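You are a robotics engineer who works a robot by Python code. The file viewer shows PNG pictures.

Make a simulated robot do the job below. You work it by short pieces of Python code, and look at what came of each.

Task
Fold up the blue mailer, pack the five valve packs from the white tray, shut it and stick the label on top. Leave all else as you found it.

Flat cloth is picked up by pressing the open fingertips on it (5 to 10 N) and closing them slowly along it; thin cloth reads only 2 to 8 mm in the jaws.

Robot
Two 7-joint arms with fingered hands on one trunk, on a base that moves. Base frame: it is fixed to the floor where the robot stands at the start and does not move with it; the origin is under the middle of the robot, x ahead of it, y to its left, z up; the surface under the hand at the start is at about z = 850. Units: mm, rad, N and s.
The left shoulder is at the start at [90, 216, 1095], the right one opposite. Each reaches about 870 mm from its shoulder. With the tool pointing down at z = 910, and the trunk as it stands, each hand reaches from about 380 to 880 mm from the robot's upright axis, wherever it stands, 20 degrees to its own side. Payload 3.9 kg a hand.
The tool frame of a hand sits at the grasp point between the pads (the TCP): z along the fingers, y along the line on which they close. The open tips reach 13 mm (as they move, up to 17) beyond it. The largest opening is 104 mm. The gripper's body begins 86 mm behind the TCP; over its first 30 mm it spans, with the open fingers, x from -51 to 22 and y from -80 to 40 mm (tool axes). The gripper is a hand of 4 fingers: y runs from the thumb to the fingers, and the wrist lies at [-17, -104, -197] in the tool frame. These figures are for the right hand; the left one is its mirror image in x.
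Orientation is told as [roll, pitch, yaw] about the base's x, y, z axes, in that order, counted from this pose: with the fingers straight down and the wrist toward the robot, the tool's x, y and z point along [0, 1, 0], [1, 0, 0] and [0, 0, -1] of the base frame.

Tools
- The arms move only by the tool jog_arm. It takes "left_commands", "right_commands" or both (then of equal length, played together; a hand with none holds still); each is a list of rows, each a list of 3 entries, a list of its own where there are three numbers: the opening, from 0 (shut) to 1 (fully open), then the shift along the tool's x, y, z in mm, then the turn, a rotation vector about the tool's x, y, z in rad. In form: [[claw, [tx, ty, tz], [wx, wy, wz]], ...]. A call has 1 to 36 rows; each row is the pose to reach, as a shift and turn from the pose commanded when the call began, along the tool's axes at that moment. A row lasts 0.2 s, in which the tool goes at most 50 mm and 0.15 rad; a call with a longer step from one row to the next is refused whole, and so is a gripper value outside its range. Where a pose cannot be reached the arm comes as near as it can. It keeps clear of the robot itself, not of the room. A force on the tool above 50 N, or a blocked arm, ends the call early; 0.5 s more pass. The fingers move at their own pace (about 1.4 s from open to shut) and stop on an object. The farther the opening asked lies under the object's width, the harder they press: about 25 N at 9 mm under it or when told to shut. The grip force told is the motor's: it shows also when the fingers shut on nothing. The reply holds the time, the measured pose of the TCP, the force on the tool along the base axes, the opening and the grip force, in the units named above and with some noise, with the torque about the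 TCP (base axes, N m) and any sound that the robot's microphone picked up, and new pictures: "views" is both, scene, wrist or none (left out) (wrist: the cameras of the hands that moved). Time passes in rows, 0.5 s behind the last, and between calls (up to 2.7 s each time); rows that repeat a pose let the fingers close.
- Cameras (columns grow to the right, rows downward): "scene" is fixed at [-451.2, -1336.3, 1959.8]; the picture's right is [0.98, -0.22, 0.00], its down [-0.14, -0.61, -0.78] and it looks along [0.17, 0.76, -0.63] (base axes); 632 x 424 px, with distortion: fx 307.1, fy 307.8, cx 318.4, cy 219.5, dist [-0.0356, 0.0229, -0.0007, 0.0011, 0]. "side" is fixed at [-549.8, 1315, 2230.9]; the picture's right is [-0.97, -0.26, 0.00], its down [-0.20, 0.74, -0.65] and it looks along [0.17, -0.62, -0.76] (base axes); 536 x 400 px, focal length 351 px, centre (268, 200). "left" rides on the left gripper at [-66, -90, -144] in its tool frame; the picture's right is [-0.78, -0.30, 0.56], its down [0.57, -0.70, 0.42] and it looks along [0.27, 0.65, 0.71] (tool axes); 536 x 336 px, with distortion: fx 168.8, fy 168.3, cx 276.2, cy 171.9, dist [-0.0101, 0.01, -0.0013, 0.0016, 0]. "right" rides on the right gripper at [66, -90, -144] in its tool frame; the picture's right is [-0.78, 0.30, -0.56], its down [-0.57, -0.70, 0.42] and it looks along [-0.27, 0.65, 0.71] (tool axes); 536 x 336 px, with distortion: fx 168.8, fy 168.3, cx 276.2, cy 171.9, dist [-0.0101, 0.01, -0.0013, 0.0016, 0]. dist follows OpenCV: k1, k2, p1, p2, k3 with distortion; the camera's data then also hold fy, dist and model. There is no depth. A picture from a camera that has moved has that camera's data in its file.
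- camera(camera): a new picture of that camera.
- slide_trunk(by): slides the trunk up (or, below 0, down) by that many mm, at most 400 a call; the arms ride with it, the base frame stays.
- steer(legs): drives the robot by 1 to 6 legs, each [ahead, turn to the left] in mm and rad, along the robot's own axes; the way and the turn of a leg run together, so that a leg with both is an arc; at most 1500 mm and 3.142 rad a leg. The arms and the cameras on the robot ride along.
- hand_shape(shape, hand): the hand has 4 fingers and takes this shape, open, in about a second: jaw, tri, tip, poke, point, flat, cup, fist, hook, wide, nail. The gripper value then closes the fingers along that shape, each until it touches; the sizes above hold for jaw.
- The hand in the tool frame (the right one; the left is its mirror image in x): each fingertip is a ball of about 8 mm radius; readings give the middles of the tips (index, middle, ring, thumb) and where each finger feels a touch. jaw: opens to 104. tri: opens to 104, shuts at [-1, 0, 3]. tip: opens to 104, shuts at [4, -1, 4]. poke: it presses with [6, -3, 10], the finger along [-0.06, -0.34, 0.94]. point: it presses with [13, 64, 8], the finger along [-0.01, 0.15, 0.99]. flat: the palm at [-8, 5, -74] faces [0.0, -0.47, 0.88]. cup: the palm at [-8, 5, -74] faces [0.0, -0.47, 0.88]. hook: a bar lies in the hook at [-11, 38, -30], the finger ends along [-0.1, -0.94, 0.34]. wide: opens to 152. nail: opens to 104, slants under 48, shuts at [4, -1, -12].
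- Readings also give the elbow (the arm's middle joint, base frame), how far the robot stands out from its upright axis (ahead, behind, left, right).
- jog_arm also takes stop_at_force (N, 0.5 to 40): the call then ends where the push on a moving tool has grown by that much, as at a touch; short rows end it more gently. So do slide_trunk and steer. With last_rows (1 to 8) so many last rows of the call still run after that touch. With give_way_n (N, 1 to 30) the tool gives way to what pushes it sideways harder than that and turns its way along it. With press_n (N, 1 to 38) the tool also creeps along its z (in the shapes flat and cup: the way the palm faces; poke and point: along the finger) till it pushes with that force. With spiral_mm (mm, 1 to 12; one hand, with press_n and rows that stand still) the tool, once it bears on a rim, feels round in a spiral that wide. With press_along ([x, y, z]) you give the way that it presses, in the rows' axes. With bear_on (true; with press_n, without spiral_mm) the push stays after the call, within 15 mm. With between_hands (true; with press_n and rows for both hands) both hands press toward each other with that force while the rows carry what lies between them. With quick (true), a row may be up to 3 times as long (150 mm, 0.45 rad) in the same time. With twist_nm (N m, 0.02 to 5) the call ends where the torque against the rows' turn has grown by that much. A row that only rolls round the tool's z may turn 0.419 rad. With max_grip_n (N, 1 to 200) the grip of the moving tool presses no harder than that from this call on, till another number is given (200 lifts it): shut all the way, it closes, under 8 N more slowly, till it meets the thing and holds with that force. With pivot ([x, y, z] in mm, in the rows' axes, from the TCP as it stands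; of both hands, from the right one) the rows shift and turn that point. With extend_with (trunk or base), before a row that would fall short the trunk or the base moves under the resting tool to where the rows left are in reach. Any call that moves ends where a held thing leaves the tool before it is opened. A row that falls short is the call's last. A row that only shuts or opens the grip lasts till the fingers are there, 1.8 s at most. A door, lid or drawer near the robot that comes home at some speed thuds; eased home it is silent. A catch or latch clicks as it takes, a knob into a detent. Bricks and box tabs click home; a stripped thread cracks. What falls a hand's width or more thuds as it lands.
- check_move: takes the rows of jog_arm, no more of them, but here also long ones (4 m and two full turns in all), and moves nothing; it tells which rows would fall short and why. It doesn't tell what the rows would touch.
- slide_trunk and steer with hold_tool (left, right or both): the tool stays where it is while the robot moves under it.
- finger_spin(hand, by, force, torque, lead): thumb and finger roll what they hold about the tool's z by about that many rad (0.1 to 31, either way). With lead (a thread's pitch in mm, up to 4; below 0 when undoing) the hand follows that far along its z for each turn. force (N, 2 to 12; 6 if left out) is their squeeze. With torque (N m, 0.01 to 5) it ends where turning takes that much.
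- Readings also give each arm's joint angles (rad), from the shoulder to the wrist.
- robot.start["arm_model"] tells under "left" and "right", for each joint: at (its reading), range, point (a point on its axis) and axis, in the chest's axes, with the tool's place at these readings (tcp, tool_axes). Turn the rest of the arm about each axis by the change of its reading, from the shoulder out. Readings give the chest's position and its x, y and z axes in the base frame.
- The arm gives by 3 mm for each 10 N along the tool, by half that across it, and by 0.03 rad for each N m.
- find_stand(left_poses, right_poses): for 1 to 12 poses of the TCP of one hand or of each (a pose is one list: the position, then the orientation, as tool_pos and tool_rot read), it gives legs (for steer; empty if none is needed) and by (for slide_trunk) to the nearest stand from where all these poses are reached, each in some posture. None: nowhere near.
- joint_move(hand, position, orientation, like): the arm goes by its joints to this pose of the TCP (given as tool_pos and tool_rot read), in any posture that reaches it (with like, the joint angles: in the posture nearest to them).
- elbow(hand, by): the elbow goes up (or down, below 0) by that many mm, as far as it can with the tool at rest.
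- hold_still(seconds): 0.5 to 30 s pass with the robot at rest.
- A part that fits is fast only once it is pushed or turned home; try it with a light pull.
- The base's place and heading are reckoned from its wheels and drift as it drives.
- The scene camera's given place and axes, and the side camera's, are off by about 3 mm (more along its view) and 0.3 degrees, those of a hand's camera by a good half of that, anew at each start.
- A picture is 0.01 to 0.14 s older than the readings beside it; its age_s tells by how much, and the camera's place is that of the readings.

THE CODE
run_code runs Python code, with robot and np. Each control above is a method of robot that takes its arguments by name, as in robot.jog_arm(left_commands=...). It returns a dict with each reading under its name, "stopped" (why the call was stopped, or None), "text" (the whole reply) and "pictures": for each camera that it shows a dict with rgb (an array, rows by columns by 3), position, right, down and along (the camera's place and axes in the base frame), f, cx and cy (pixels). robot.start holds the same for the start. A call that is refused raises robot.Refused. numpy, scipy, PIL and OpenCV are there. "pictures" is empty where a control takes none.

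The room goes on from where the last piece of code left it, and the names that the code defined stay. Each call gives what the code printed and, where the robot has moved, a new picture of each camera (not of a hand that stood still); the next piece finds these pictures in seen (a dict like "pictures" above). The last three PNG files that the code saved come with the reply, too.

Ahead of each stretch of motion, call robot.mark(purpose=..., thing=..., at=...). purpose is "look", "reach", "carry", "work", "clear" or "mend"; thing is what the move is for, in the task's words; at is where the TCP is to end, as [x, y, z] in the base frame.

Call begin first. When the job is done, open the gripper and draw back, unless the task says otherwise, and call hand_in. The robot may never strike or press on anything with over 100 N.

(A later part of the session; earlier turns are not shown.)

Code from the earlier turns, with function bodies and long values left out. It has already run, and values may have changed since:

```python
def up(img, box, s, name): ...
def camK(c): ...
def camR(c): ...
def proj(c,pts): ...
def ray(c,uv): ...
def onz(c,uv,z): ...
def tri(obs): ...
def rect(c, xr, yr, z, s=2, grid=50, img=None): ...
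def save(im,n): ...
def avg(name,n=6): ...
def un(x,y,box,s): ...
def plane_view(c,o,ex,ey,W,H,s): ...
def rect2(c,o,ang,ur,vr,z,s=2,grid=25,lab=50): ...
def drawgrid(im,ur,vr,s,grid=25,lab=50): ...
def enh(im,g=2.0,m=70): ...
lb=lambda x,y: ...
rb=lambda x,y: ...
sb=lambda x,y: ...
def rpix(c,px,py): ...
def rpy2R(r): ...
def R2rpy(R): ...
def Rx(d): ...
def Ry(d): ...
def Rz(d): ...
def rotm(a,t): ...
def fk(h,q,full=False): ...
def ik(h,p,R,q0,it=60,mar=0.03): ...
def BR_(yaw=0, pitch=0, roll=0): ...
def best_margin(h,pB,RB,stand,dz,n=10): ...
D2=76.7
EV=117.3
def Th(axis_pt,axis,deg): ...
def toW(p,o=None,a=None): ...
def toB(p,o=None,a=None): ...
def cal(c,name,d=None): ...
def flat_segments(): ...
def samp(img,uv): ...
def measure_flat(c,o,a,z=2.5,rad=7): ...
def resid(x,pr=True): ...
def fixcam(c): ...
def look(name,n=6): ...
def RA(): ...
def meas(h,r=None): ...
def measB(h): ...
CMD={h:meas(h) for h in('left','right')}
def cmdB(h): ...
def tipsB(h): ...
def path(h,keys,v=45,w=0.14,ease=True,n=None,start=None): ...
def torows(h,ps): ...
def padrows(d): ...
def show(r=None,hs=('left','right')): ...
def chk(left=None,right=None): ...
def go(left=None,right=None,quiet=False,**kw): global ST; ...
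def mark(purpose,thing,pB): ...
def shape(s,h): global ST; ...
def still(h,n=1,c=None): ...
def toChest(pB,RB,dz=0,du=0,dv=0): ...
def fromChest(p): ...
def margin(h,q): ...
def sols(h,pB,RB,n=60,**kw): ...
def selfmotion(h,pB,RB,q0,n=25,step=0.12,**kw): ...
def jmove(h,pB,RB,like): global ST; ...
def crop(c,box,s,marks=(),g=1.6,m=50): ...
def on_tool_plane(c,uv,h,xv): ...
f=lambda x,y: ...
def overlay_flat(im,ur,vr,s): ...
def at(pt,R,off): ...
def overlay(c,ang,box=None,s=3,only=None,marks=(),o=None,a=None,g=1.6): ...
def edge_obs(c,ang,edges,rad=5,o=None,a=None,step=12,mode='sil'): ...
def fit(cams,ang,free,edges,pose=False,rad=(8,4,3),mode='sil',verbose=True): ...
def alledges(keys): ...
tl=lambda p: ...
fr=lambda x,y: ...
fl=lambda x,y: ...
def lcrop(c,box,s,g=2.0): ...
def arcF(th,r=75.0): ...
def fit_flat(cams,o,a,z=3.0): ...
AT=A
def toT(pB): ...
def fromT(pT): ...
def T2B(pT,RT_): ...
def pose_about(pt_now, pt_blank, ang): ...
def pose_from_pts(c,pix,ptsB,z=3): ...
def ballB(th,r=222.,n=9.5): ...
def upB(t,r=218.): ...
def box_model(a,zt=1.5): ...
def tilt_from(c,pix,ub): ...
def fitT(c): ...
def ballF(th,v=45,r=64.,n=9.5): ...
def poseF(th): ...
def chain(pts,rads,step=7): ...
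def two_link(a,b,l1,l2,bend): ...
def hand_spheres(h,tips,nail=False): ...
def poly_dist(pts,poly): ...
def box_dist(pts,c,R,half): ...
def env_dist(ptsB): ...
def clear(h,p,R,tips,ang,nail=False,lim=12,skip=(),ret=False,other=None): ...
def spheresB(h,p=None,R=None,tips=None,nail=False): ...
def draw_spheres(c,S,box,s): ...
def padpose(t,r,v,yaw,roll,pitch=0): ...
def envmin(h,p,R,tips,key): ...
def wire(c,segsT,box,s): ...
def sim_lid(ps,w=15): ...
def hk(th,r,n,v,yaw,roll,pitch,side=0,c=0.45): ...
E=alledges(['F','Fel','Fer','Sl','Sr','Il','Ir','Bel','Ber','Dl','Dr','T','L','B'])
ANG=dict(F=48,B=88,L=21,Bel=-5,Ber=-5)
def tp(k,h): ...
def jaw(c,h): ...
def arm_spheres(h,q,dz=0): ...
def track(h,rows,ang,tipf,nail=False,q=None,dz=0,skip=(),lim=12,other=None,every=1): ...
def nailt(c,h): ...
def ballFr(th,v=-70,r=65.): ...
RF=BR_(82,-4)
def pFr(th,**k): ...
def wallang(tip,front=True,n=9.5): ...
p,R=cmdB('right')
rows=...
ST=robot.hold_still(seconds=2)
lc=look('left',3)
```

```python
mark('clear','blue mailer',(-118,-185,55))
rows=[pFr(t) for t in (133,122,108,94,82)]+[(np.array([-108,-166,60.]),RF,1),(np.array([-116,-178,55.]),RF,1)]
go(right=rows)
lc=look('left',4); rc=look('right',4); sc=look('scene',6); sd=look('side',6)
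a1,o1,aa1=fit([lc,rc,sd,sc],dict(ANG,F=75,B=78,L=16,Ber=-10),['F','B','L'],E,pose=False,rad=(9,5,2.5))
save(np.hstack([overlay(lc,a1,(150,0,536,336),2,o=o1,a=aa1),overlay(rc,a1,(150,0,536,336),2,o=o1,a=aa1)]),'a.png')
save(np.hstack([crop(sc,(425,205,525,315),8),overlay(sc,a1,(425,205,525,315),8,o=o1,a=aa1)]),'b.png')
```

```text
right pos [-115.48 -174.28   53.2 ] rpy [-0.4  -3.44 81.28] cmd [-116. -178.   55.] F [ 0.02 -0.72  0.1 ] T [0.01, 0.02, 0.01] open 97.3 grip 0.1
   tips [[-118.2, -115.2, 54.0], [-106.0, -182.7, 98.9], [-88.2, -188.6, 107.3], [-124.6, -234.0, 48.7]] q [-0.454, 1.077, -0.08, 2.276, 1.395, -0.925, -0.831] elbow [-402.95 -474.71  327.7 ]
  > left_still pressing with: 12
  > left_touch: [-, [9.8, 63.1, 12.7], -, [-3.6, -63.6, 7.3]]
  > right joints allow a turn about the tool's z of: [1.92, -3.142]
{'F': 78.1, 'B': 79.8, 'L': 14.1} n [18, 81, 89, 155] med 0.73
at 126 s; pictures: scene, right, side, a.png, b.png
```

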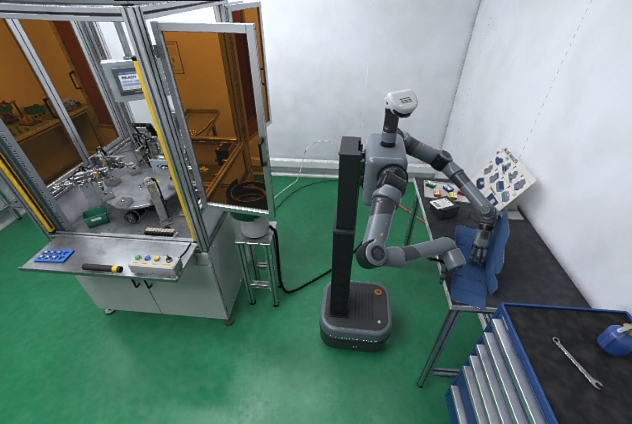

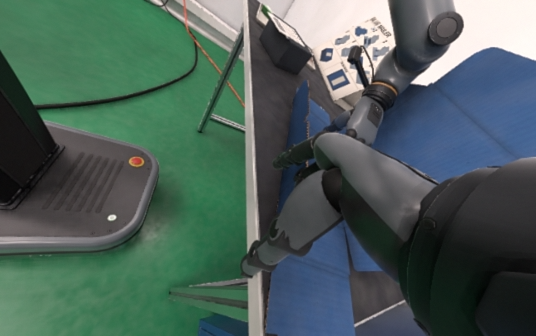

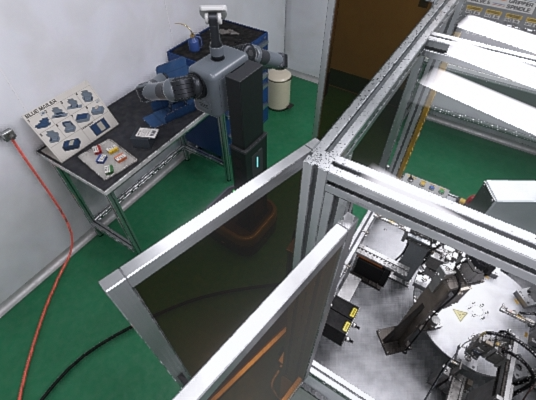

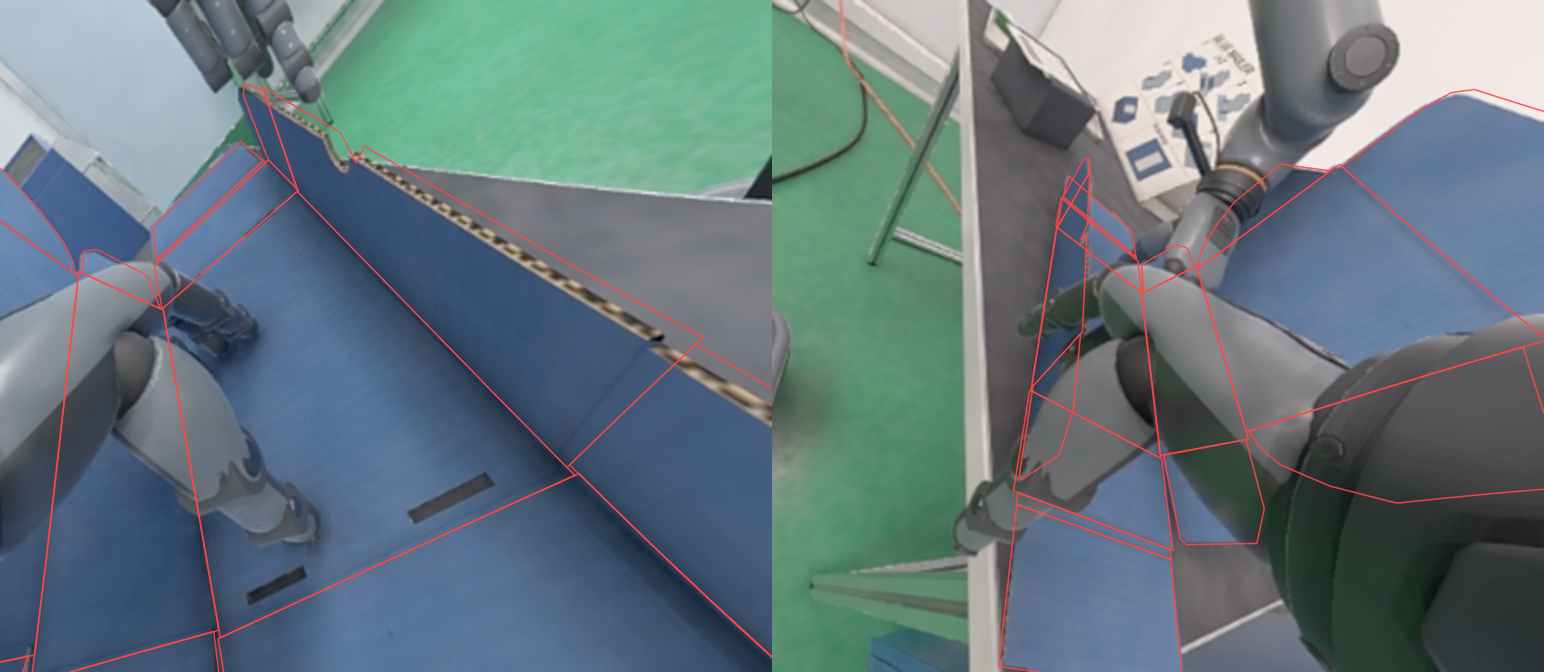

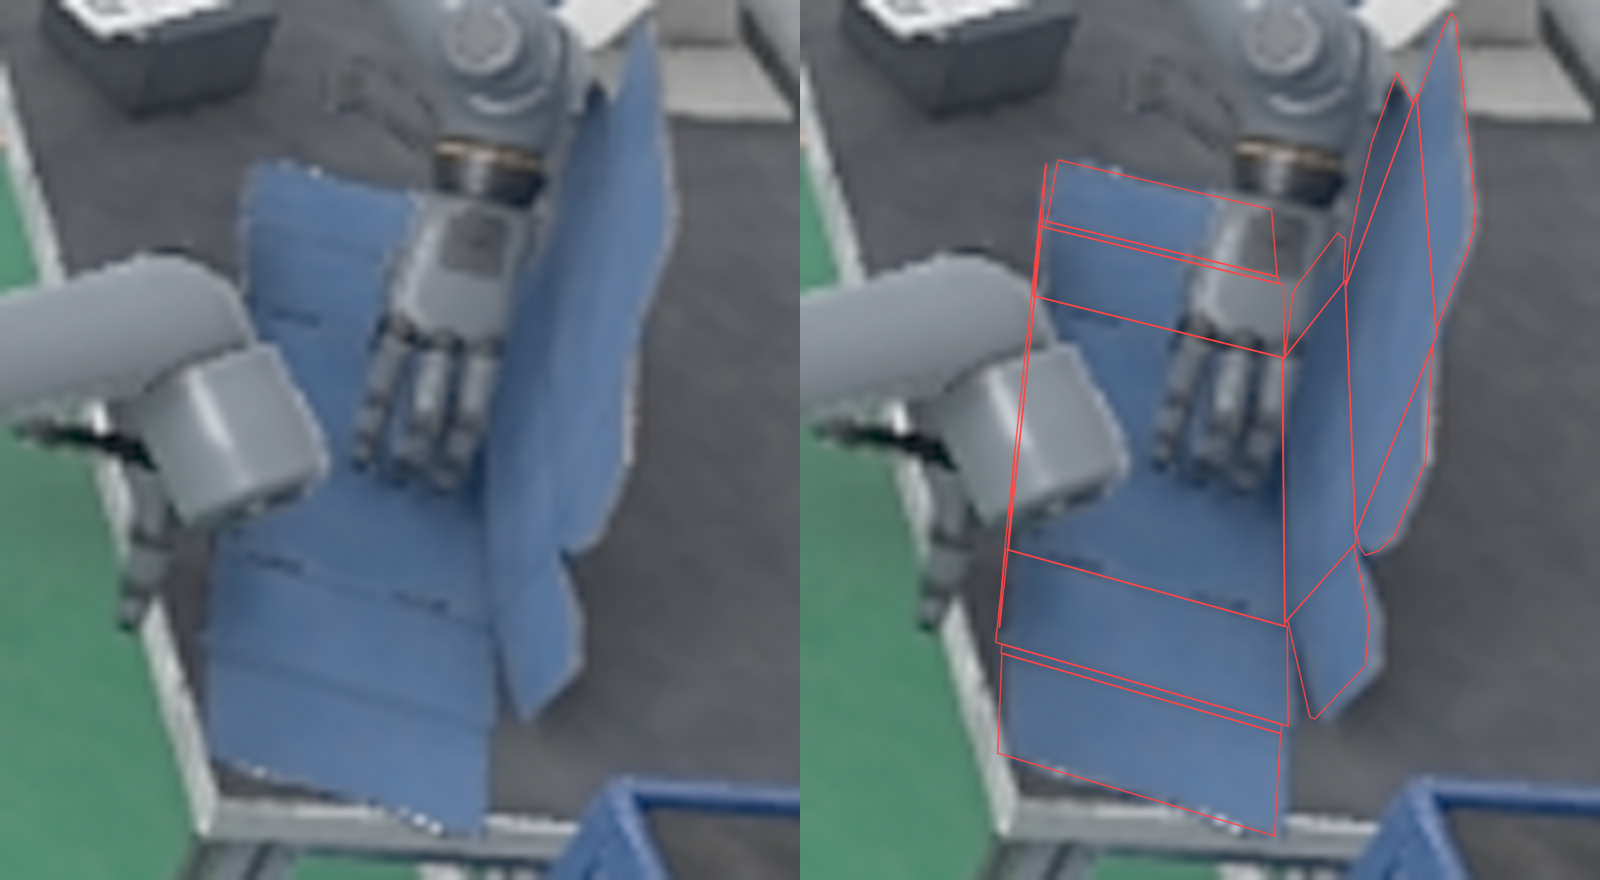

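```python
ANG=dict(F=83,B=78,L=16,Ber=-10,Bel=-5)
a2,o2,aa2=fit([sd,sc],ANG,['B','L'],E,pose=True,rad=(4,2.5))
a3,o3,aa3=fit([rc,sd,sc],a2,['B','L','Ber','F'],E,pose=True,rad=(6,4,2.5))
save(np.hstack([overlay(lc,a3,(150,0,536,336),2,o=o3,a=aa3),overlay(rc,a3,(150,0,536,336),2,o=o3,a=aa3)]),'a.png')
save(np.hstack([crop(sc,(425,205,525,315),8),overlay(sc,a3,(425,205,525,315),8,o=o3,a=aa3)]),'b.png')
```

```text
{'B': 78.3, 'L': 16.4} n [89, 157] med 0.54 ('pose', array([ 0.79, -0.16]), np.float64(0.99))
{'B': 77.9, 'L': 16.2, 'Ber': -14.6, 'F': 80.3} n [84, 89, 150] med 0.5 ('pose', array([-1.35,  0.37]), np.float64(0.8))
at 126 s; pictures: a.png, b.png
```

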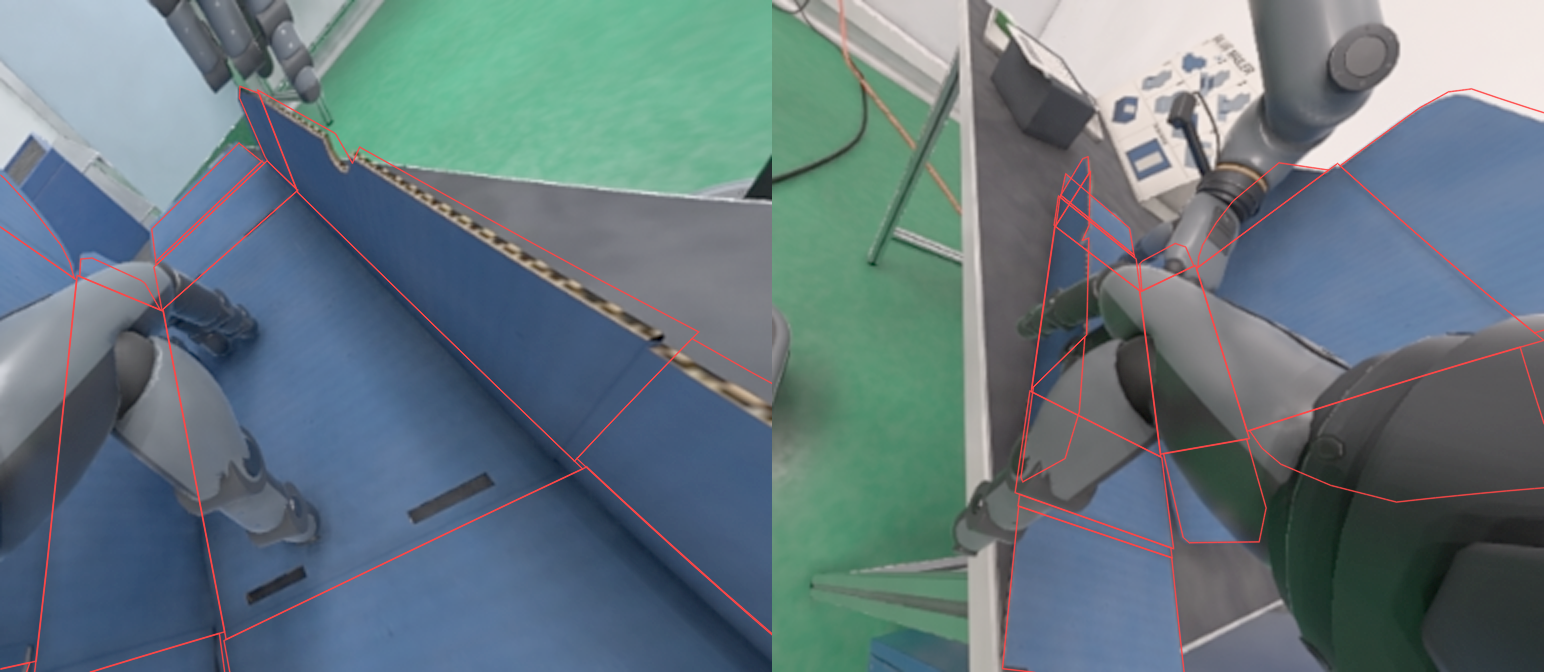

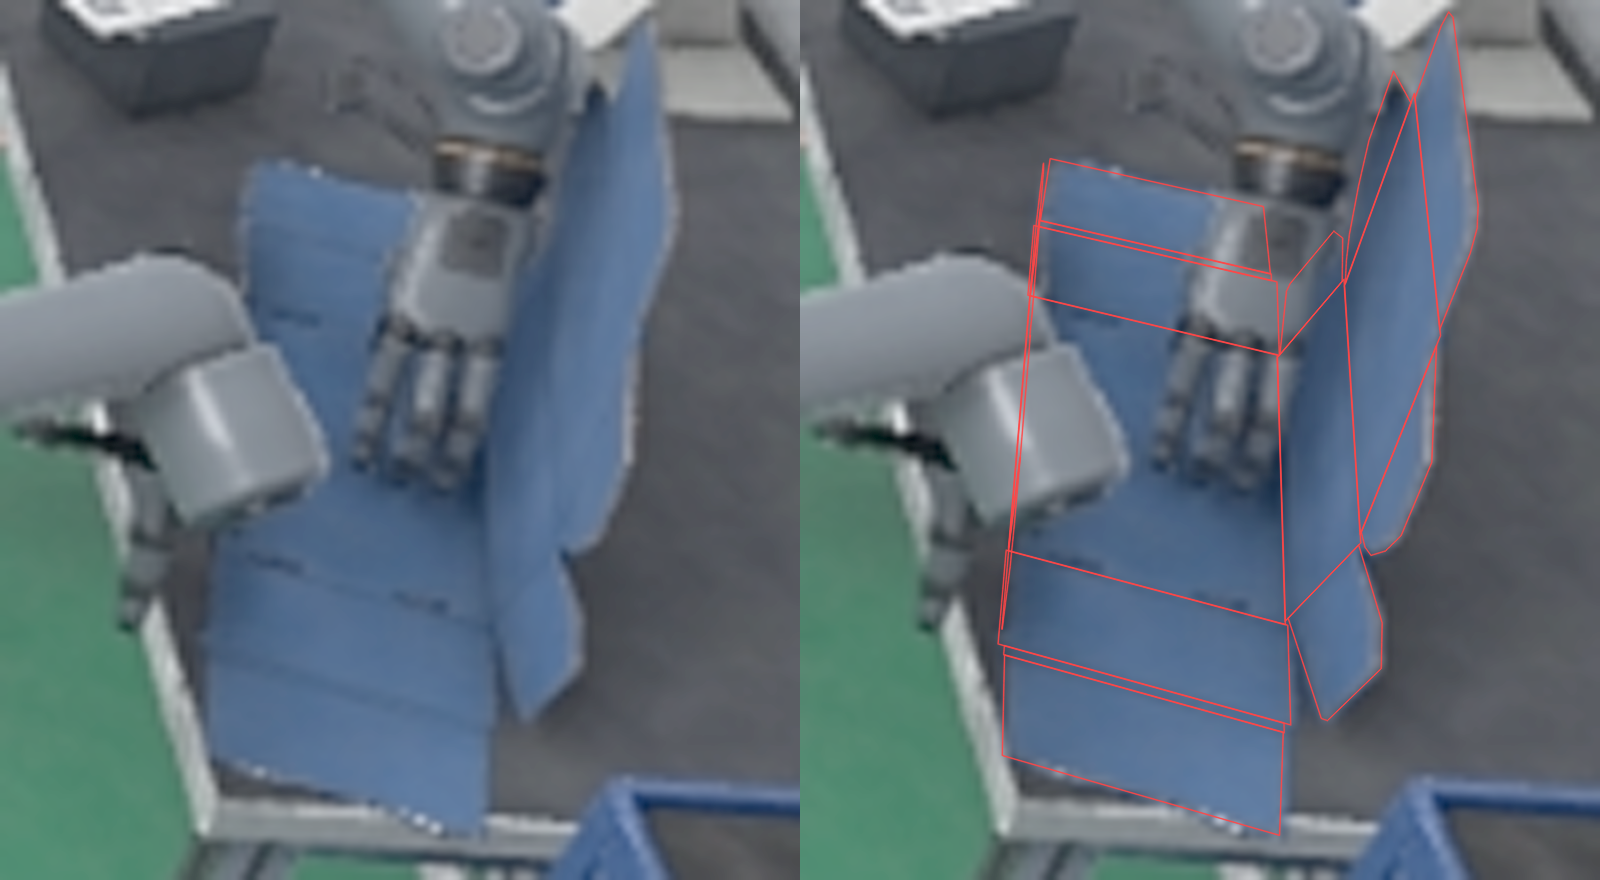

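```python
O,A=o2.copy(),aa2; dA=np.degrees(AT-A)
ANG=dict(F=84,B=78,L=16,Ber=-14,Bel=-5)
def earball(e,su,sv,r=58.,z=15.5,n=9.5):
    t=np.radians(e); return np.array([su*(D2-r*np.sin(t)+n*np.cos(t)),sv*(EV+r*np.cos(t)+n*np.sin(t)),z])
def pEar(h,e,su,sv,yaw,c=1.,pitch=3,roll=0,**k):
    R=BR_(yaw,pitch,roll); return (at(earball(e,su,sv,**k),R,nailt(c,h)[0]),R,c)
es=[-14,0,15,30,48,66,84,102,118,130,138]
yawf=lambda e:np.interp(e,[-14,30,90,140],[62,66,88,112])
rowsE=[pEar('right',e,-1,-1,yawf(e)) for e in es]
app=path('right',[(rowsE[0][0]+[-8,10,12],BR_(66,2),1),rowsE[0]])
oth=spheresB('left')
q=track('right',app,ANG,nailt,nail=True,lim=10)
q=track('right',rowsE,lambda i:dict(ANG,F=88,Fer=max(es[i],0)),nailt,nail=True,q=q,lim=12,other=oth,skip=('table',))
chk(right=app+rowsE)
```

```text
0 [-122. -185.   54.] q [-0.5  1.1 -0.   2.3  1.4 -0.9 -0.8]   | ring/Fer:7
1 [-125. -203.   45.] q [-0.6  1.1 -0.   2.3  1.3 -0.9 -0.7]   | ring/Fer:7
2 [-124. -220.   32.] q [-0.6  1.1 -0.   2.3  1.2 -0.8 -0.6]   | middle/Fer:8
3 [-117. -228.   22.] q [-0.6  1.  -0.1  2.2  1.1 -0.8 -0.5]   | middle/Fer:5 index/Fer:6 index_tip/table:8 index_tip/Fer:9
0 [-117. -228.   22.] q [-0.6  1.  -0.1  2.2  1.1 -0.8 -0.5]   | middle/Fer:7 index/Fer:10 index_tip/Fer:11
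1 [-102. -233.   22.] q [-0.5  1.1 -0.1  2.2  1.2 -0.9 -0.6]   | index/Fer:-4 index_tip/Fer:-2 index_tip/Sr:7 middle/Fer:7
2 [ -85. -234.   22.] q [-0.5  1.1 -0.1  2.1  1.2 -0.9 -0.6]   | index/Fer:-4 index_tip/Fer:-3 index_tip/Sr:4 middle/Fer:9
3 [ -69. -230.   22.] q [-0.4  1.1 -0.1  2.1  1.3 -0.9 -0.6]   | index/Fer:-4 index_tip/Fer:-3 index_tip/Sr:4
4 [ -46. -222.   22.] q [-0.2  1.1 -0.2  2.   1.4 -1.  -0.8]   | index/Fer:-4 index_tip/Fer:-3 index_tip/Sr:4
5 [ -27. -209.   22.] q [-0.1  1.1 -0.3  1.9  1.4 -1.  -0.9]   | index/Fer:-3 index_tip/Fer:-3 index_tip/Sr:4
6 [ -12. -192.   22.] q [ 0.   1.  -0.3  1.9  1.5 -1.1 -1. ]   | index/Fer:-3 index_tip/Fer:-2 index_tip/Sr:4 index_tip/base:10
7 [  -2. -172.   22.] q [ 0.1  1.  -0.4  1.8  1.5 -1.2 -1.1]   | index/Fer:-3 index_tip/Fer:-2 index_tip/base:4 index_tip/Sr:6
8 [   2. -153.   22.] q [ 0.2  1.  -0.4  1.7  1.5 -1.3 -1.2]   | index/Fer:-2 index_tip/Fer:-2 index_tip/base:4
9 [   3. -139.   22.] q [ 0.3  0.9 -0.5  1.7  1.5 -1.3 -1.2]  arm/Dr:26 | index/Fer:-2 index_tip/Fer:-1 index_tip/base:4 wrist/Dr:11
10 [   1. -131.   22.] q [ 0.3  0.9 -0.5  1.7  1.5 -1.3 -1.3]  arm/Dr:16 | index/Fer:-2 index_tip/Fer:-1 wrist/Dr:2 index_tip/base:4
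15 rows: every row is in reach
right fingertips at the last pose, as now bent (base frame): [[440.0, -510.0, 863.0], [449.0, -573.0, 916.0], [467.0, -580.0, 924.0], [425.0, -628.0, 873.0]]
at 128 s; pictures: scene, side
```

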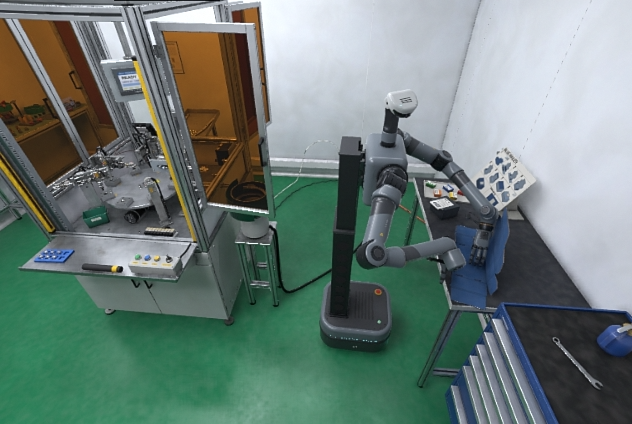

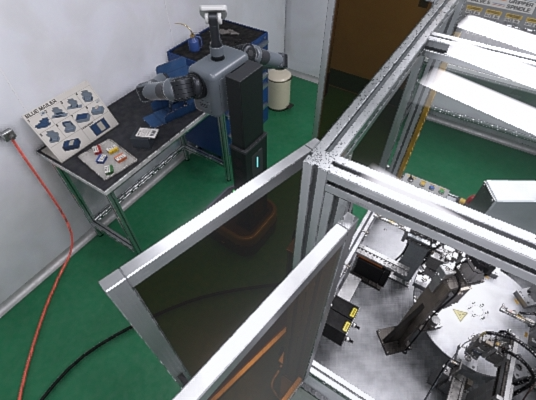

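```python
yawf=lambda e:np.interp(e,[-14,30,90,140],[70,72,86,98])
rollf=lambda e:np.interp(e,[-14,30,90,140],[-10,-10,-3,3])
rowsE=[pEar('right',e,-1,-1,yawf(e),pitch=0,roll=rollf(e)) for e in es]
app=path('right',[(rowsE[0][0]+[-10,12,14],BR_(73,0,-7),1),rowsE[0]])
q=track('right',app,ANG,nailt,nail=True,lim=10)
q=track('right',rowsE,lambda i:dict(ANG,F=88,Fer=max(es[i],0)),nailt,nail=True,q=q,lim=12,other=oth,skip=())
chk(right=app+rowsE)
```

```text
0 [-120. -192.   50.] q [-0.5  1.1 -0.   2.3  1.4 -0.9 -0.8]   | ring/Fer:7
1 [-119. -219.   34.] q [-0.6  1.1 -0.   2.3  1.2 -0.8 -0.8]   | ring/Fer:9
2 [-109. -230.   21.] q [-0.6  1.  -0.1  2.3  1.1 -0.7 -0.8]   | middle/Fer:6 index_tip/table:8
0 [-109. -230.   21.] q [-0.6  1.  -0.1  2.3  1.1 -0.7 -0.8]   | index_tip/table:8 middle/Fer:9
1 [ -95. -234.   21.] q [-0.6  1.  -0.1  2.2  1.1 -0.7 -0.8]   | index_tip/Fer:-0 index/Fer:1 middle/Fer:5 index_tip/Sr:7 index_tip/table:8
2 [ -79. -235.   21.] q [-0.5  1.  -0.1  2.2  1.2 -0.8 -0.8]   | index_tip/Fer:-0 index/Fer:0 index_tip/Sr:4 index_tip/table:8 middle/Fer:8
3 [ -63. -232.   21.] q [-0.5  1.  -0.1  2.1  1.2 -0.8 -0.8]   | index/Fer:-1 index_tip/Fer:-0 index_tip/Sr:4 index_tip/table:8
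4 [ -43. -223.   20.] q [-0.3  1.1 -0.2  2.   1.3 -0.8 -0.9]   | index/Fer:-1 index_tip/Fer:-1 index_tip/Sr:4 index_tip/table:8 thumb_tip/Ir:8 thumb_tip/table:11
5 [ -26. -209.   20.] q [-0.2  1.1 -0.2  2.   1.4 -0.9 -1. ]   | index/Fer:-2 index_tip/Fer:-2 index_tip/Sr:4 thumb_tip/Ir:7 index_tip/table:8 thumb_tip/table:10
6 [ -14. -192.   19.] q [-0.   1.  -0.3  1.9  1.5 -1.  -1. ]   | index/Fer:-2 index_tip/Fer:-2 index_tip/Sr:4 thumb_tip/Ir:7 index_tip/table:8 index_tip/base:10 thumb_tip/table:10
7 [  -7. -173.   19.] q [ 0.1  1.  -0.3  1.8  1.5 -1.1 -1.1]   | index/Fer:-2 index_tip/Fer:-1 index_tip/base:4 index_tip/Sr:6 thumb_tip/Ir:6 index_tip/table:8 thumb_tip/table:9
8 [  -6. -156.   18.] q [ 0.1  1.  -0.4  1.8  1.5 -1.1 -1.1]   | index/Fer:-1 index_tip/Fer:-1 index_tip/base:4 thumb_tip/Ir:6 index_tip/table:8 thumb_tip/table:9 thumb_tip/Rr:11
9 [  -8. -144.   18.] q [ 0.2  1.  -0.4  1.8  1.5 -1.2 -1.1]   | index/Fer:-1 index_tip/Fer:-0 index_tip/base:4 thumb_tip/Ir:6 thumb_tip/Rr:6 index_tip/table:8 thumb_tip/Sr:8
10 [ -11. -137.   18.] q [ 0.2  0.9 -0.4  1.7  1.5 -1.2 -1.1]   | index/Fer:-0 index_tip/Fer:0 index_tip/base:4 thumb_tip/Rr:5 thumb_tip/Sr:5 thumb_tip/Ir:7 index_tip/table:8
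14 rows: every row is in reach
right fingertips at the last pose, as now bent (base frame): [[440.0, -510.0, 863.0], [435.0, -577.0, 912.0], [451.0, -588.0, 919.0], [397.0, -621.0, 866.0]]
at 130 s; pictures: scene, side
```

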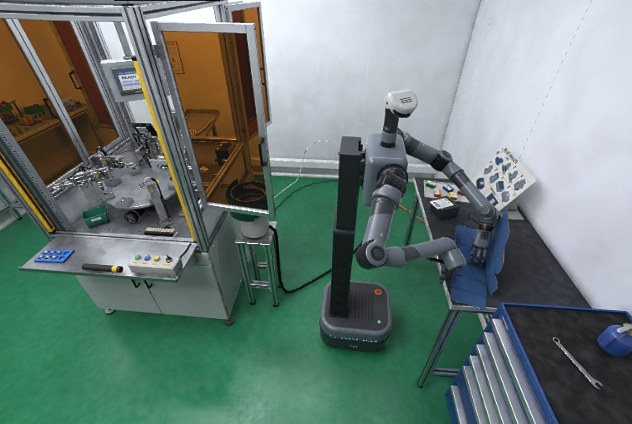

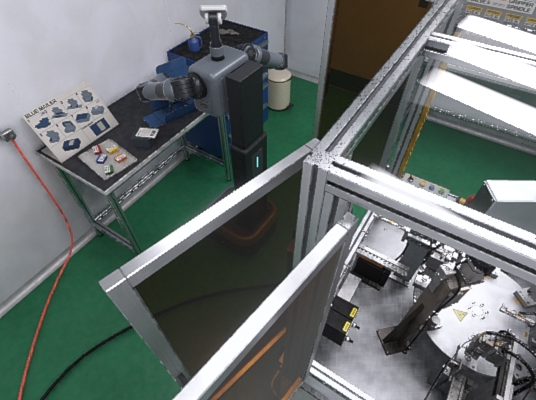

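```python
CMD['right']=meas('right')
mark('work','blue mailer',rowsE[-1][0])
app=path('right',[(rowsE[0][0]+[-12,12,14],BR_(73,0,-7),1),(rowsE[0][0]+[-2,0,0],rowsE[0][1],1)],n=4)
go(right=app+rowsE[1:5])
lc=look('left',3); sc=look('scene',5); rc=look('right',3)
a_=dict(ANG,F=88,Fer=46)
save(np.hstack([overlay(lc,a_,(200,0,400,170),4),crop(lc,(200,0,400,170),4)]),'a.png')
```

```text
right pos [ -40.69 -225.27   19.4 ] rpy [-7.56 -0.06 76.39] cmd [ -42.79 -222.81   20.12] F [ 0.   -0.72 -1.  ] T [-0.04, -0.01, -0.04] open 92.8 grip 0.0
   tips [[-38.1, -167.6, 14.1], [-37.0, -230.4, 66.4], [-20.8, -237.1, 77.2], [-54.8, -284.2, 18.4]] q [-0.3, 1.059, -0.154, 2.035, 1.333, -0.864, -0.911] elbow [-383.17 -456.45  312.9 ]
  > left_still pressing with: 12
  > left_touch: [-, [10.0, 63.7, 11.7], -, [-4.0, -63.5, 9.1]]
  > right_touch: [[8.9, 64.7, 5.4], -, -, -]
  > right joints allow a turn about the tool's z of: [1.571, -3.84]
at 132 s; pictures: scene, right, side, a.png
```

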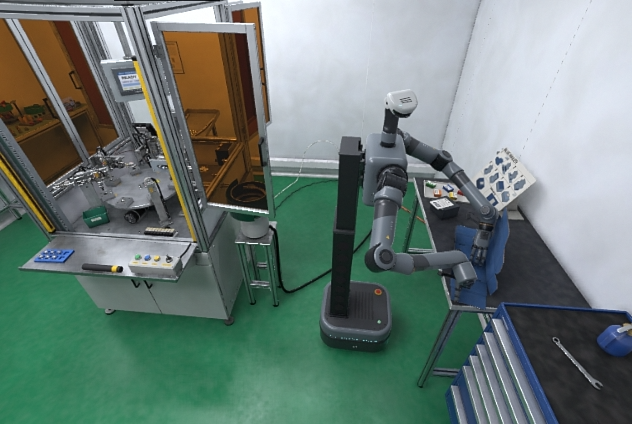

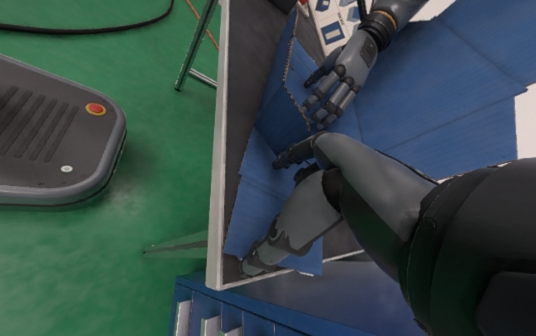

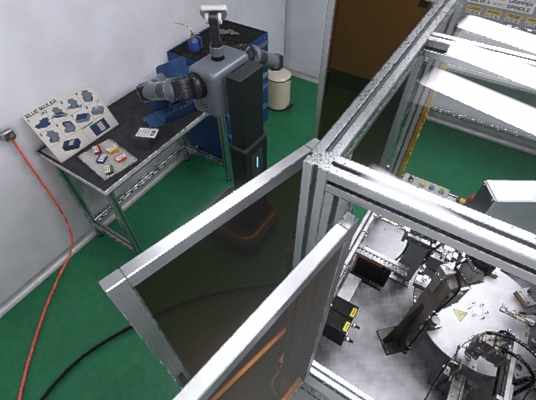

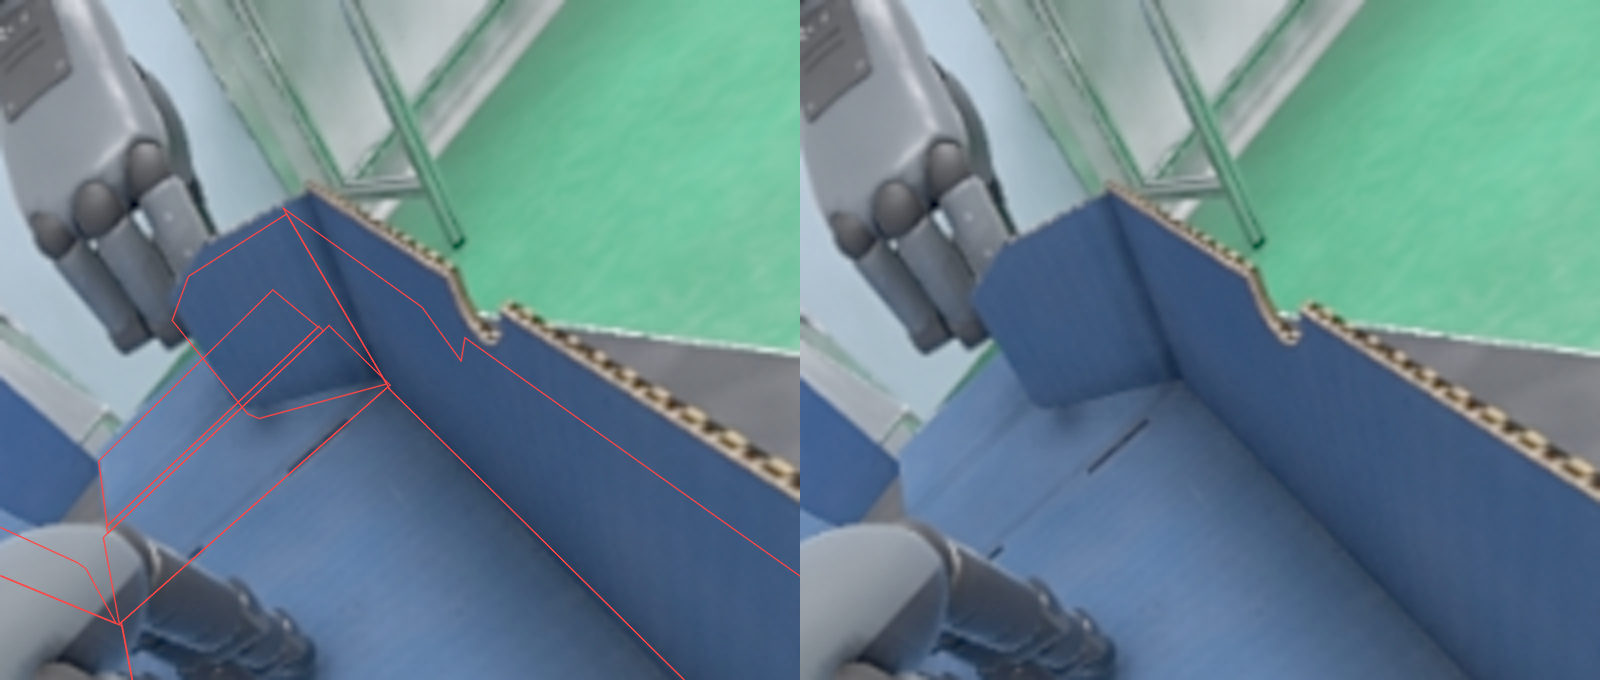

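```python
def earang(tip,su,sv,n=9.5):
    x=D2-su*tip[0]; y=sv*tip[1]-EV; r=np.hypot(x,y); return round(float(np.degrees(np.arctan2(x,y)+np.arcsin(n/r))),1),round(float(r),1)
pe=lambda e,**k:pEar('right',e,-1,-1,yawf(e),pitch=0,roll=rollf(e),**k)
go(right=[pe(e,z=16) for e in (64,82,100,116,128,136)])
print(earang(tipsB('right')[0],-1,-1))
lc=look('left',3)
save(np.hstack([overlay(lc,dict(ANG,F=84,Fer=earang(tipsB('right')[0],-1,-1)[0]),(200,0,400,170),4),crop(lc,(200,0,400,170),4)]),'a.png')
```

```text
right pos [ -10.25 -138.5    20.  ] rpy [ 2.41 -0.17 97.25] cmd [ -10.37 -138.85   18.47] F [0.97 0.17 0.  ] T [-0.01, 0.01, 0.01] open 90.5 grip 0.0
   tips [[-27.6, -91.1, 16.1], [3.1, -141.1, 65.5], [22.1, -141.4, 73.1], [-2.6, -198.6, 18.9]] q [0.195, 0.932, -0.421, 1.745, 1.52, -1.227, -1.105] elbow [-275.05 -399.85  284.9 ]
  > left_still pressing with: 12
  > left_touch: [-, [10.4, 63.1, 12.2], -, [-4.0, -64.2, 8.2]]
  > right_touch: [[15.0, 56.1, 3.4], -, -, -]
  > right joints allow a turn about the tool's z of: [3.316, -2.443]
(127.9, 55.6)
at 136 s; pictures: scene, right, side, a.png
```

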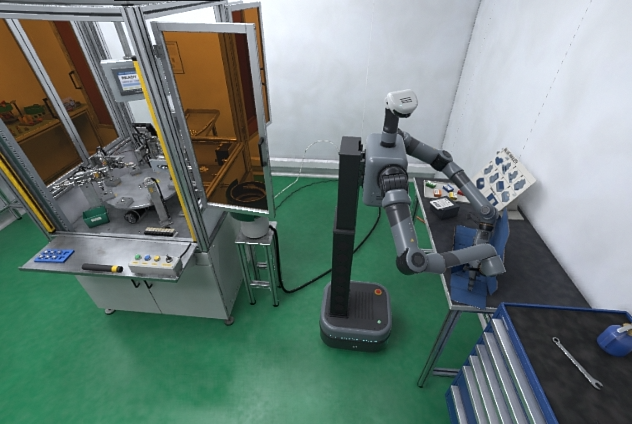

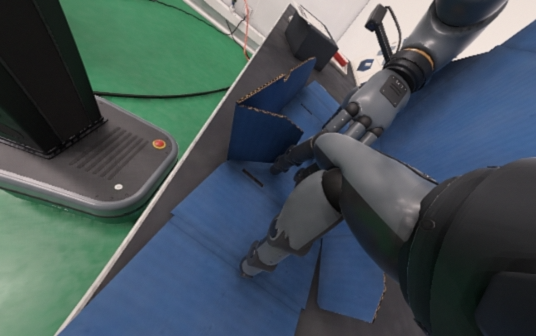

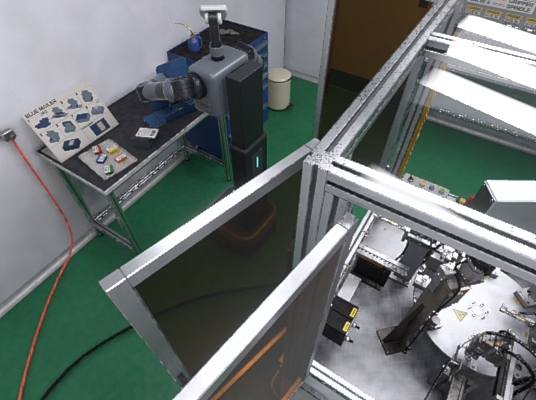

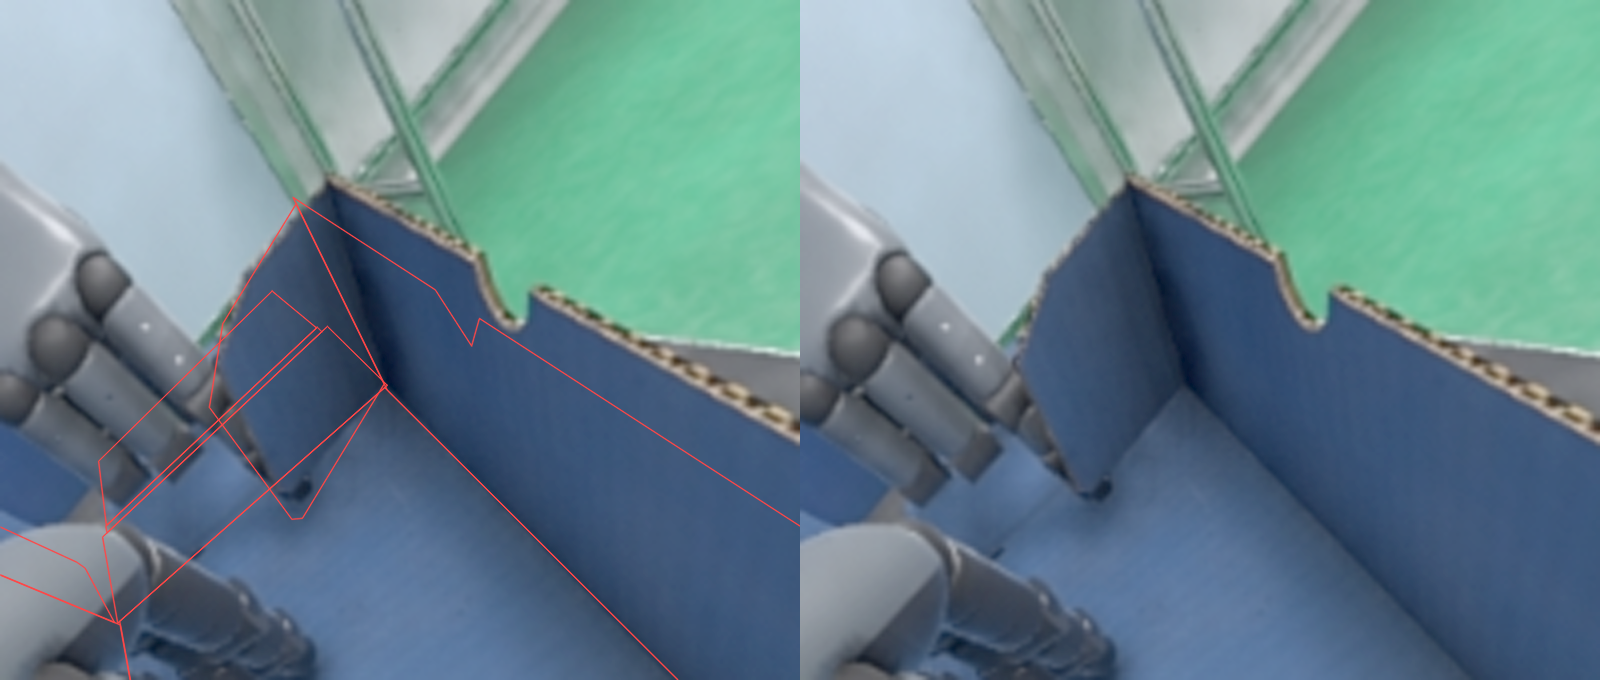

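```python
go(right=[pe(e,z=15.5) for e in (142,147,150)],stop_at_force=2.5)
print(earang(tipsB('right')[0],-1,-1))
lc=look('left',3); im1=crop(lc,(200,0,400,170),4)
ST=robot.hold_still(seconds=1.5)
# plan the back ear
yawb=lambda e:np.interp(e,[-30,20,90,140],[80,80,62,44])
rollb=lambda e:np.interp(e,[-30,20,90,140],[8,8,2,-2])
cb=lambda e:np.interp(e,[-30,20,140],[0.8,0.8,0.8])
pb=lambda e,**k:pEar('right',e,1,-1,yawb(e),c=cb(e),pitch=0,roll=rollb(e),**k)
eb=[-28,-14,0,15,30,48,66,84,102,118,130,140,148]
q=track('right',[pb(e) for e in eb],lambda i:dict(ANG,B=80,Fer=75,Ber=min(max(eb[i],-14),138)),nailt,nail=True,lim=14,other=spheresB('left'),skip=('table',))
save(im1,'a.png')
```

```text
right pos [ -17.03 -130.04   17.9 ] rpy [ 2.75  0.   98.34] cmd [ -19.29 -128.16   17.87] F [ 0.67 -0.64 -0.9 ] T [-0.01, 0.0, -0.01] open 90.5 grip 0.0
   tips [[-35.3, -83.0, 13.9], [-3.4, -132.2, 63.3], [15.7, -132.1, 70.8], [-8.3, -190.0, 17.0]] q [0.197, 0.923, -0.438, 1.765, 1.504, -1.227, -1.087] elbow [-278.28 -397.92  282.2 ]
  > left_still pressing with: 12
  > left_touch: [-, [9.4, 63.1, 12.1], -, [-4.3, -63.5, 8.5]]
  > right_touch: [[15.1, 54.7, 2.8], -, -, -]
  > right joints allow a turn about the tool's z of: [3.316, -2.618]
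(139.9, 53.7)
0 [ 114. -213.   13.] q [ 0.5  0.8 -0.4  1.   1.6 -1.3 -1.2]  arm/cabinet:27 | wrist/cabinet:4 index/Ber:7 index_tip/Ber:11
1 [ 102. -221.   13.] q [ 0.5  0.8 -0.4  1.1  1.6 -1.3 -1.2]  arm/cabinet:27 | index/Ber:-6 index_tip/Ber:-3 wrist/cabinet:2 middle/Ber:9
2 [  88. -225.   13.] q [ 0.4  0.9 -0.4  1.2  1.6 -1.3 -1.2]  arm/cabinet:27 | index/Ber:-6 index_tip/Ber:-3 wrist/cabinet:2 index_tip/Sr:7 thumb_tip/Ir:7 middle/Ber:13
3 [  73. -225.   13.] q [ 0.4  0.9 -0.4  1.3  1.6 -1.3 -1.1]  arm/cabinet:28 | index/Ber:-6 index_tip/Ber:-4 thumb_tip/Ir:4 index_tip/Sr:4 wrist/cabinet:5
4 [  56. -222.   13.] q [ 0.3  0.9 -0.3  1.4  1.6 -1.2 -1. ]  arm/cabinet:29 | index/Ber:-8 index_tip/Ber:-5 index_tip/Sr:4 thumb_tip/Ir:4 wrist/cabinet:12
5 [  36. -212.   14.] q [ 0.1  1.  -0.3  1.6  1.5 -1.1 -0.9]  arm/cabinet:36 | index/Ber:-10 index_tip/Ber:-6 index_tip/Sr:4 thumb_tip/Ir:5
6 [  20. -198.   14.] q [ 0.   1.  -0.3  1.8  1.4 -1.  -0.8]   | index/Ber:-10 index_tip/Ber:-7 index_tip/Sr:4 thumb_tip/Ir:5
7 [   8. -181.   14.] q [-0.   1.  -0.3  1.9  1.3 -0.9 -0.6]   | index/Ber:-10 index_tip/Ber:-8 index_tip/Sr:4 thumb_tip/Ir:5 index_tip/base:10
8 [   1. -161.   14.] q [-0.1  1.  -0.4  1.9  1.1 -0.8 -0.3]   | index/Ber:-9 index_tip/Ber:-8 index_tip/base:4 index_tip/Sr:6 thumb_tip/Ir:6 thumb_tip/Rr:6 thumb_tip/Sr:7
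9 [  -0. -143.   15.] q [-0.1  0.9 -0.4  2.   0.9 -0.8 -0.1]   | index/Ber:-8 index_tip/Ber:-7 index_tip/base:4 thumb_tip/Sr:6 thumb_tip/Rr:11
10 [   2. -130.   15.] q [-0.1  0.9 -0.4  2.   0.7 -0.9 -0. ]   | index/Ber:-7 index_tip/Ber:-6 index_tip/base:4 thumb_tip/Sr:6 middle_tip/Fer:10 thumb/Fer:12 middle/Fer:13
11 [   5. -120.   15.] q [-0.1  0.8 -0.4  2.   0.6 -0.9  0.1]   | index/Ber:-8 index_tip/Ber:-8 thumb/Fer:2 index_tip/base:4 thumb_tip/Sr:6 middle_tip/Fer:12
12 [  11. -114.   15.] q [-0.   0.8 -0.4  2.   0.6 -0.9  0.1]   | index/Ber:-10 index_tip/Ber:-9 thumb/Fer:-2 index_tip/base:4 thumb_tip/Sr:6 thumb_tip/Fer:7 middle/Ber:11
at 140 s; pictures: scene, right, side, a.png
```

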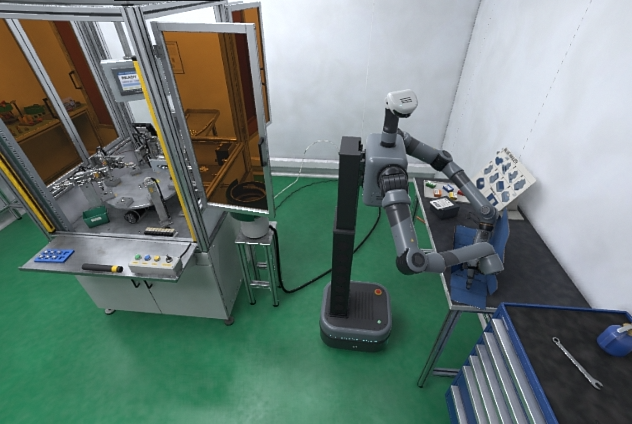

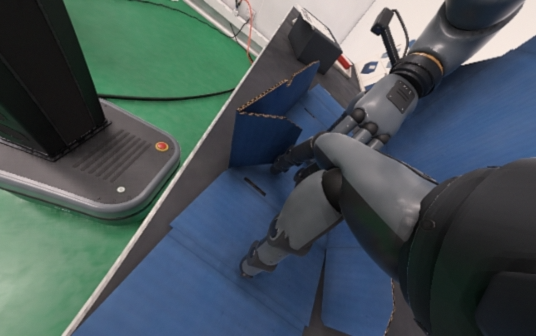

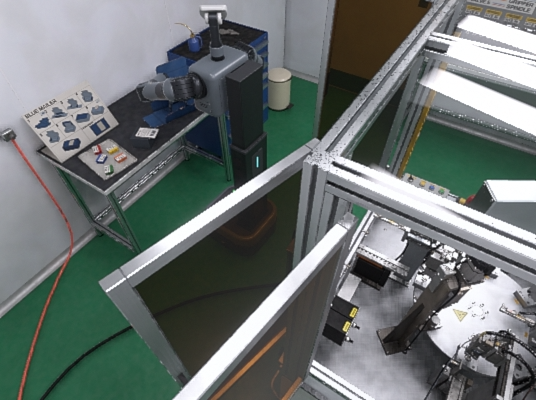

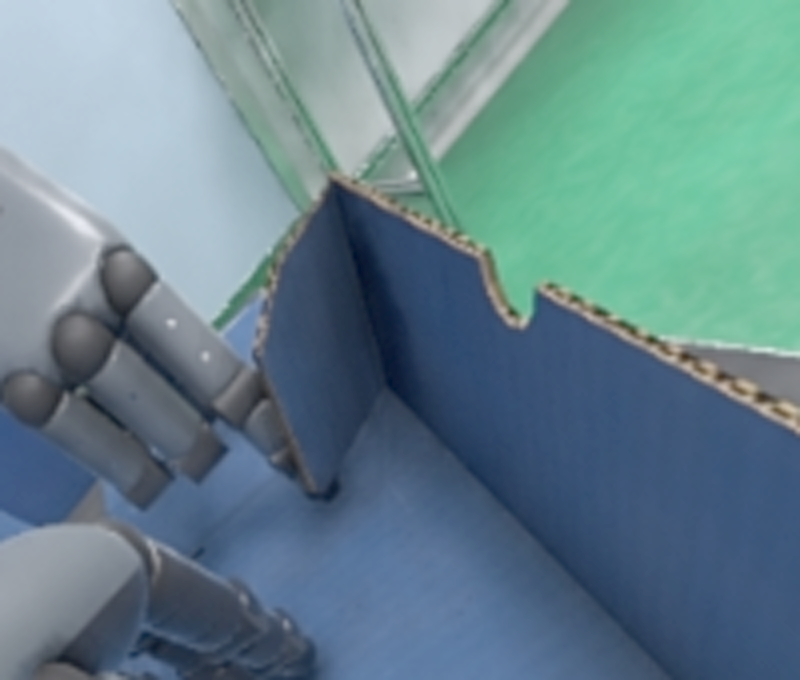

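```python
import itertools
def score(h,p,R,tips,ang,nail,ign,other=None,floor=('table','base','Sr','Ir','Rr','Sl','Il','Rl'),fl=3.5):
    r=clear(h,p,R,tips,ang,nail=nail,lim=25,ret=True,other=other); s=25;w=''
    for d,part,k in r:
        if (part,k) in ign: continue
        if k in floor and part.endswith('tip'):
            if d>=fl: continue
            d=d-fl
        if d<s: s,w=d,part+'/'+k
    return s,w
othL=spheresB('left')
for e in (-25,0,40,90,140):
    res=[]
    for yaw,pitch,roll,c in itertools.product((40,50,60,70,80),(0,6,12),(0,8),(0.6,1.)):
        p,R,_=pEar('right',e,1,-1,yaw,c=c,pitch=pitch,roll=roll,r=55)
        s,w=score('right',p,R,nailt(c,'right'),dict(ANG,B=84,Fer=80,Ber=max(e,-14)),True,{('index','Ber'),('index_tip','Ber')} if e>-20 else set(),othL)
        res.append((s,yaw,pitch,roll,c,w))
    res.sort(reverse=True); print(e,res[:6])
```

```text
-25 [(8.7, 80, 12, 8, 1.0, 'index_tip/Ber'), (8.7, 80, 12, 8, 0.6, 'index_tip/Ber'), (8.7, 80, 6, 8, 0.6, 'index_tip/Ber'), (8.7, 80, 0, 8, 0.6, 'index_tip/Ber'), (8.7, 70, 12, 8, 0.6, 'index_tip/Ber'), (8.7, 70, 6, 8, 0.6, 'index_tip/Ber')]
0 [(17.7, 80, 6, 8, 1.0, 'wrist/cabinet'), (17.5, 80, 12, 8, 1.0, 'middle/Ber'), (15.0, 70, 6, 8, 1.0, 'middle/Ber'), (14.3, 70, 12, 8, 1.0, 'middle/Ber'), (12.4, 80, 6, 0, 1.0, 'middle/Ber'), (12.1, 80, 12, 0, 1.0, 'middle/Ber')]
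40 [(21.9, 70, 0, 0, 1.0, 'index/Sr'), (21.8, 80, 0, 0, 1.0, 'wrist/cabinet'), (21.7, 60, 0, 8, 1.0, 'index/Sr'), (21.7, 50, 0, 8, 1.0, 'index/Sr'), (21.7, 40, 0, 8, 1.0, 'index/Sr'), (21.6, 70, 6, 0, 1.0, 'middle/Dr')]
90 [(18.1, 60, 0, 8, 1.0, 'index_tip/Fer'), (18.1, 50, 6, 8, 1.0, 'index_tip/Fer'), (18.1, 50, 6, 0, 1.0, 'index_tip/Fer'), (18.1, 50, 0, 8, 1.0, 'index_tip/Fer'), (18.1, 40, 12, 8, 1.0, 'index_tip/Fer'), (18.1, 40, 12, 0, 1.0, 'index_tip/Fer')]
140 [(16.3, 50, 0, 0, 1.0, 'palm/Dr'), (13.3, 40, 6, 8, 1.0, 'middle/Fer'), (11.2, 40, 12, 0, 1.0, 'palm/Dr'), (10.9, 40, 0, 8, 1.0, 'middle/Fer'), (10.0, 50, 6, 0, 1.0, 'palm/Dr'), (9.0, 50, 0, 8, 1.0, 'palm/Dr')]
at 140 s; pictures: none, as the robot has not moved
```

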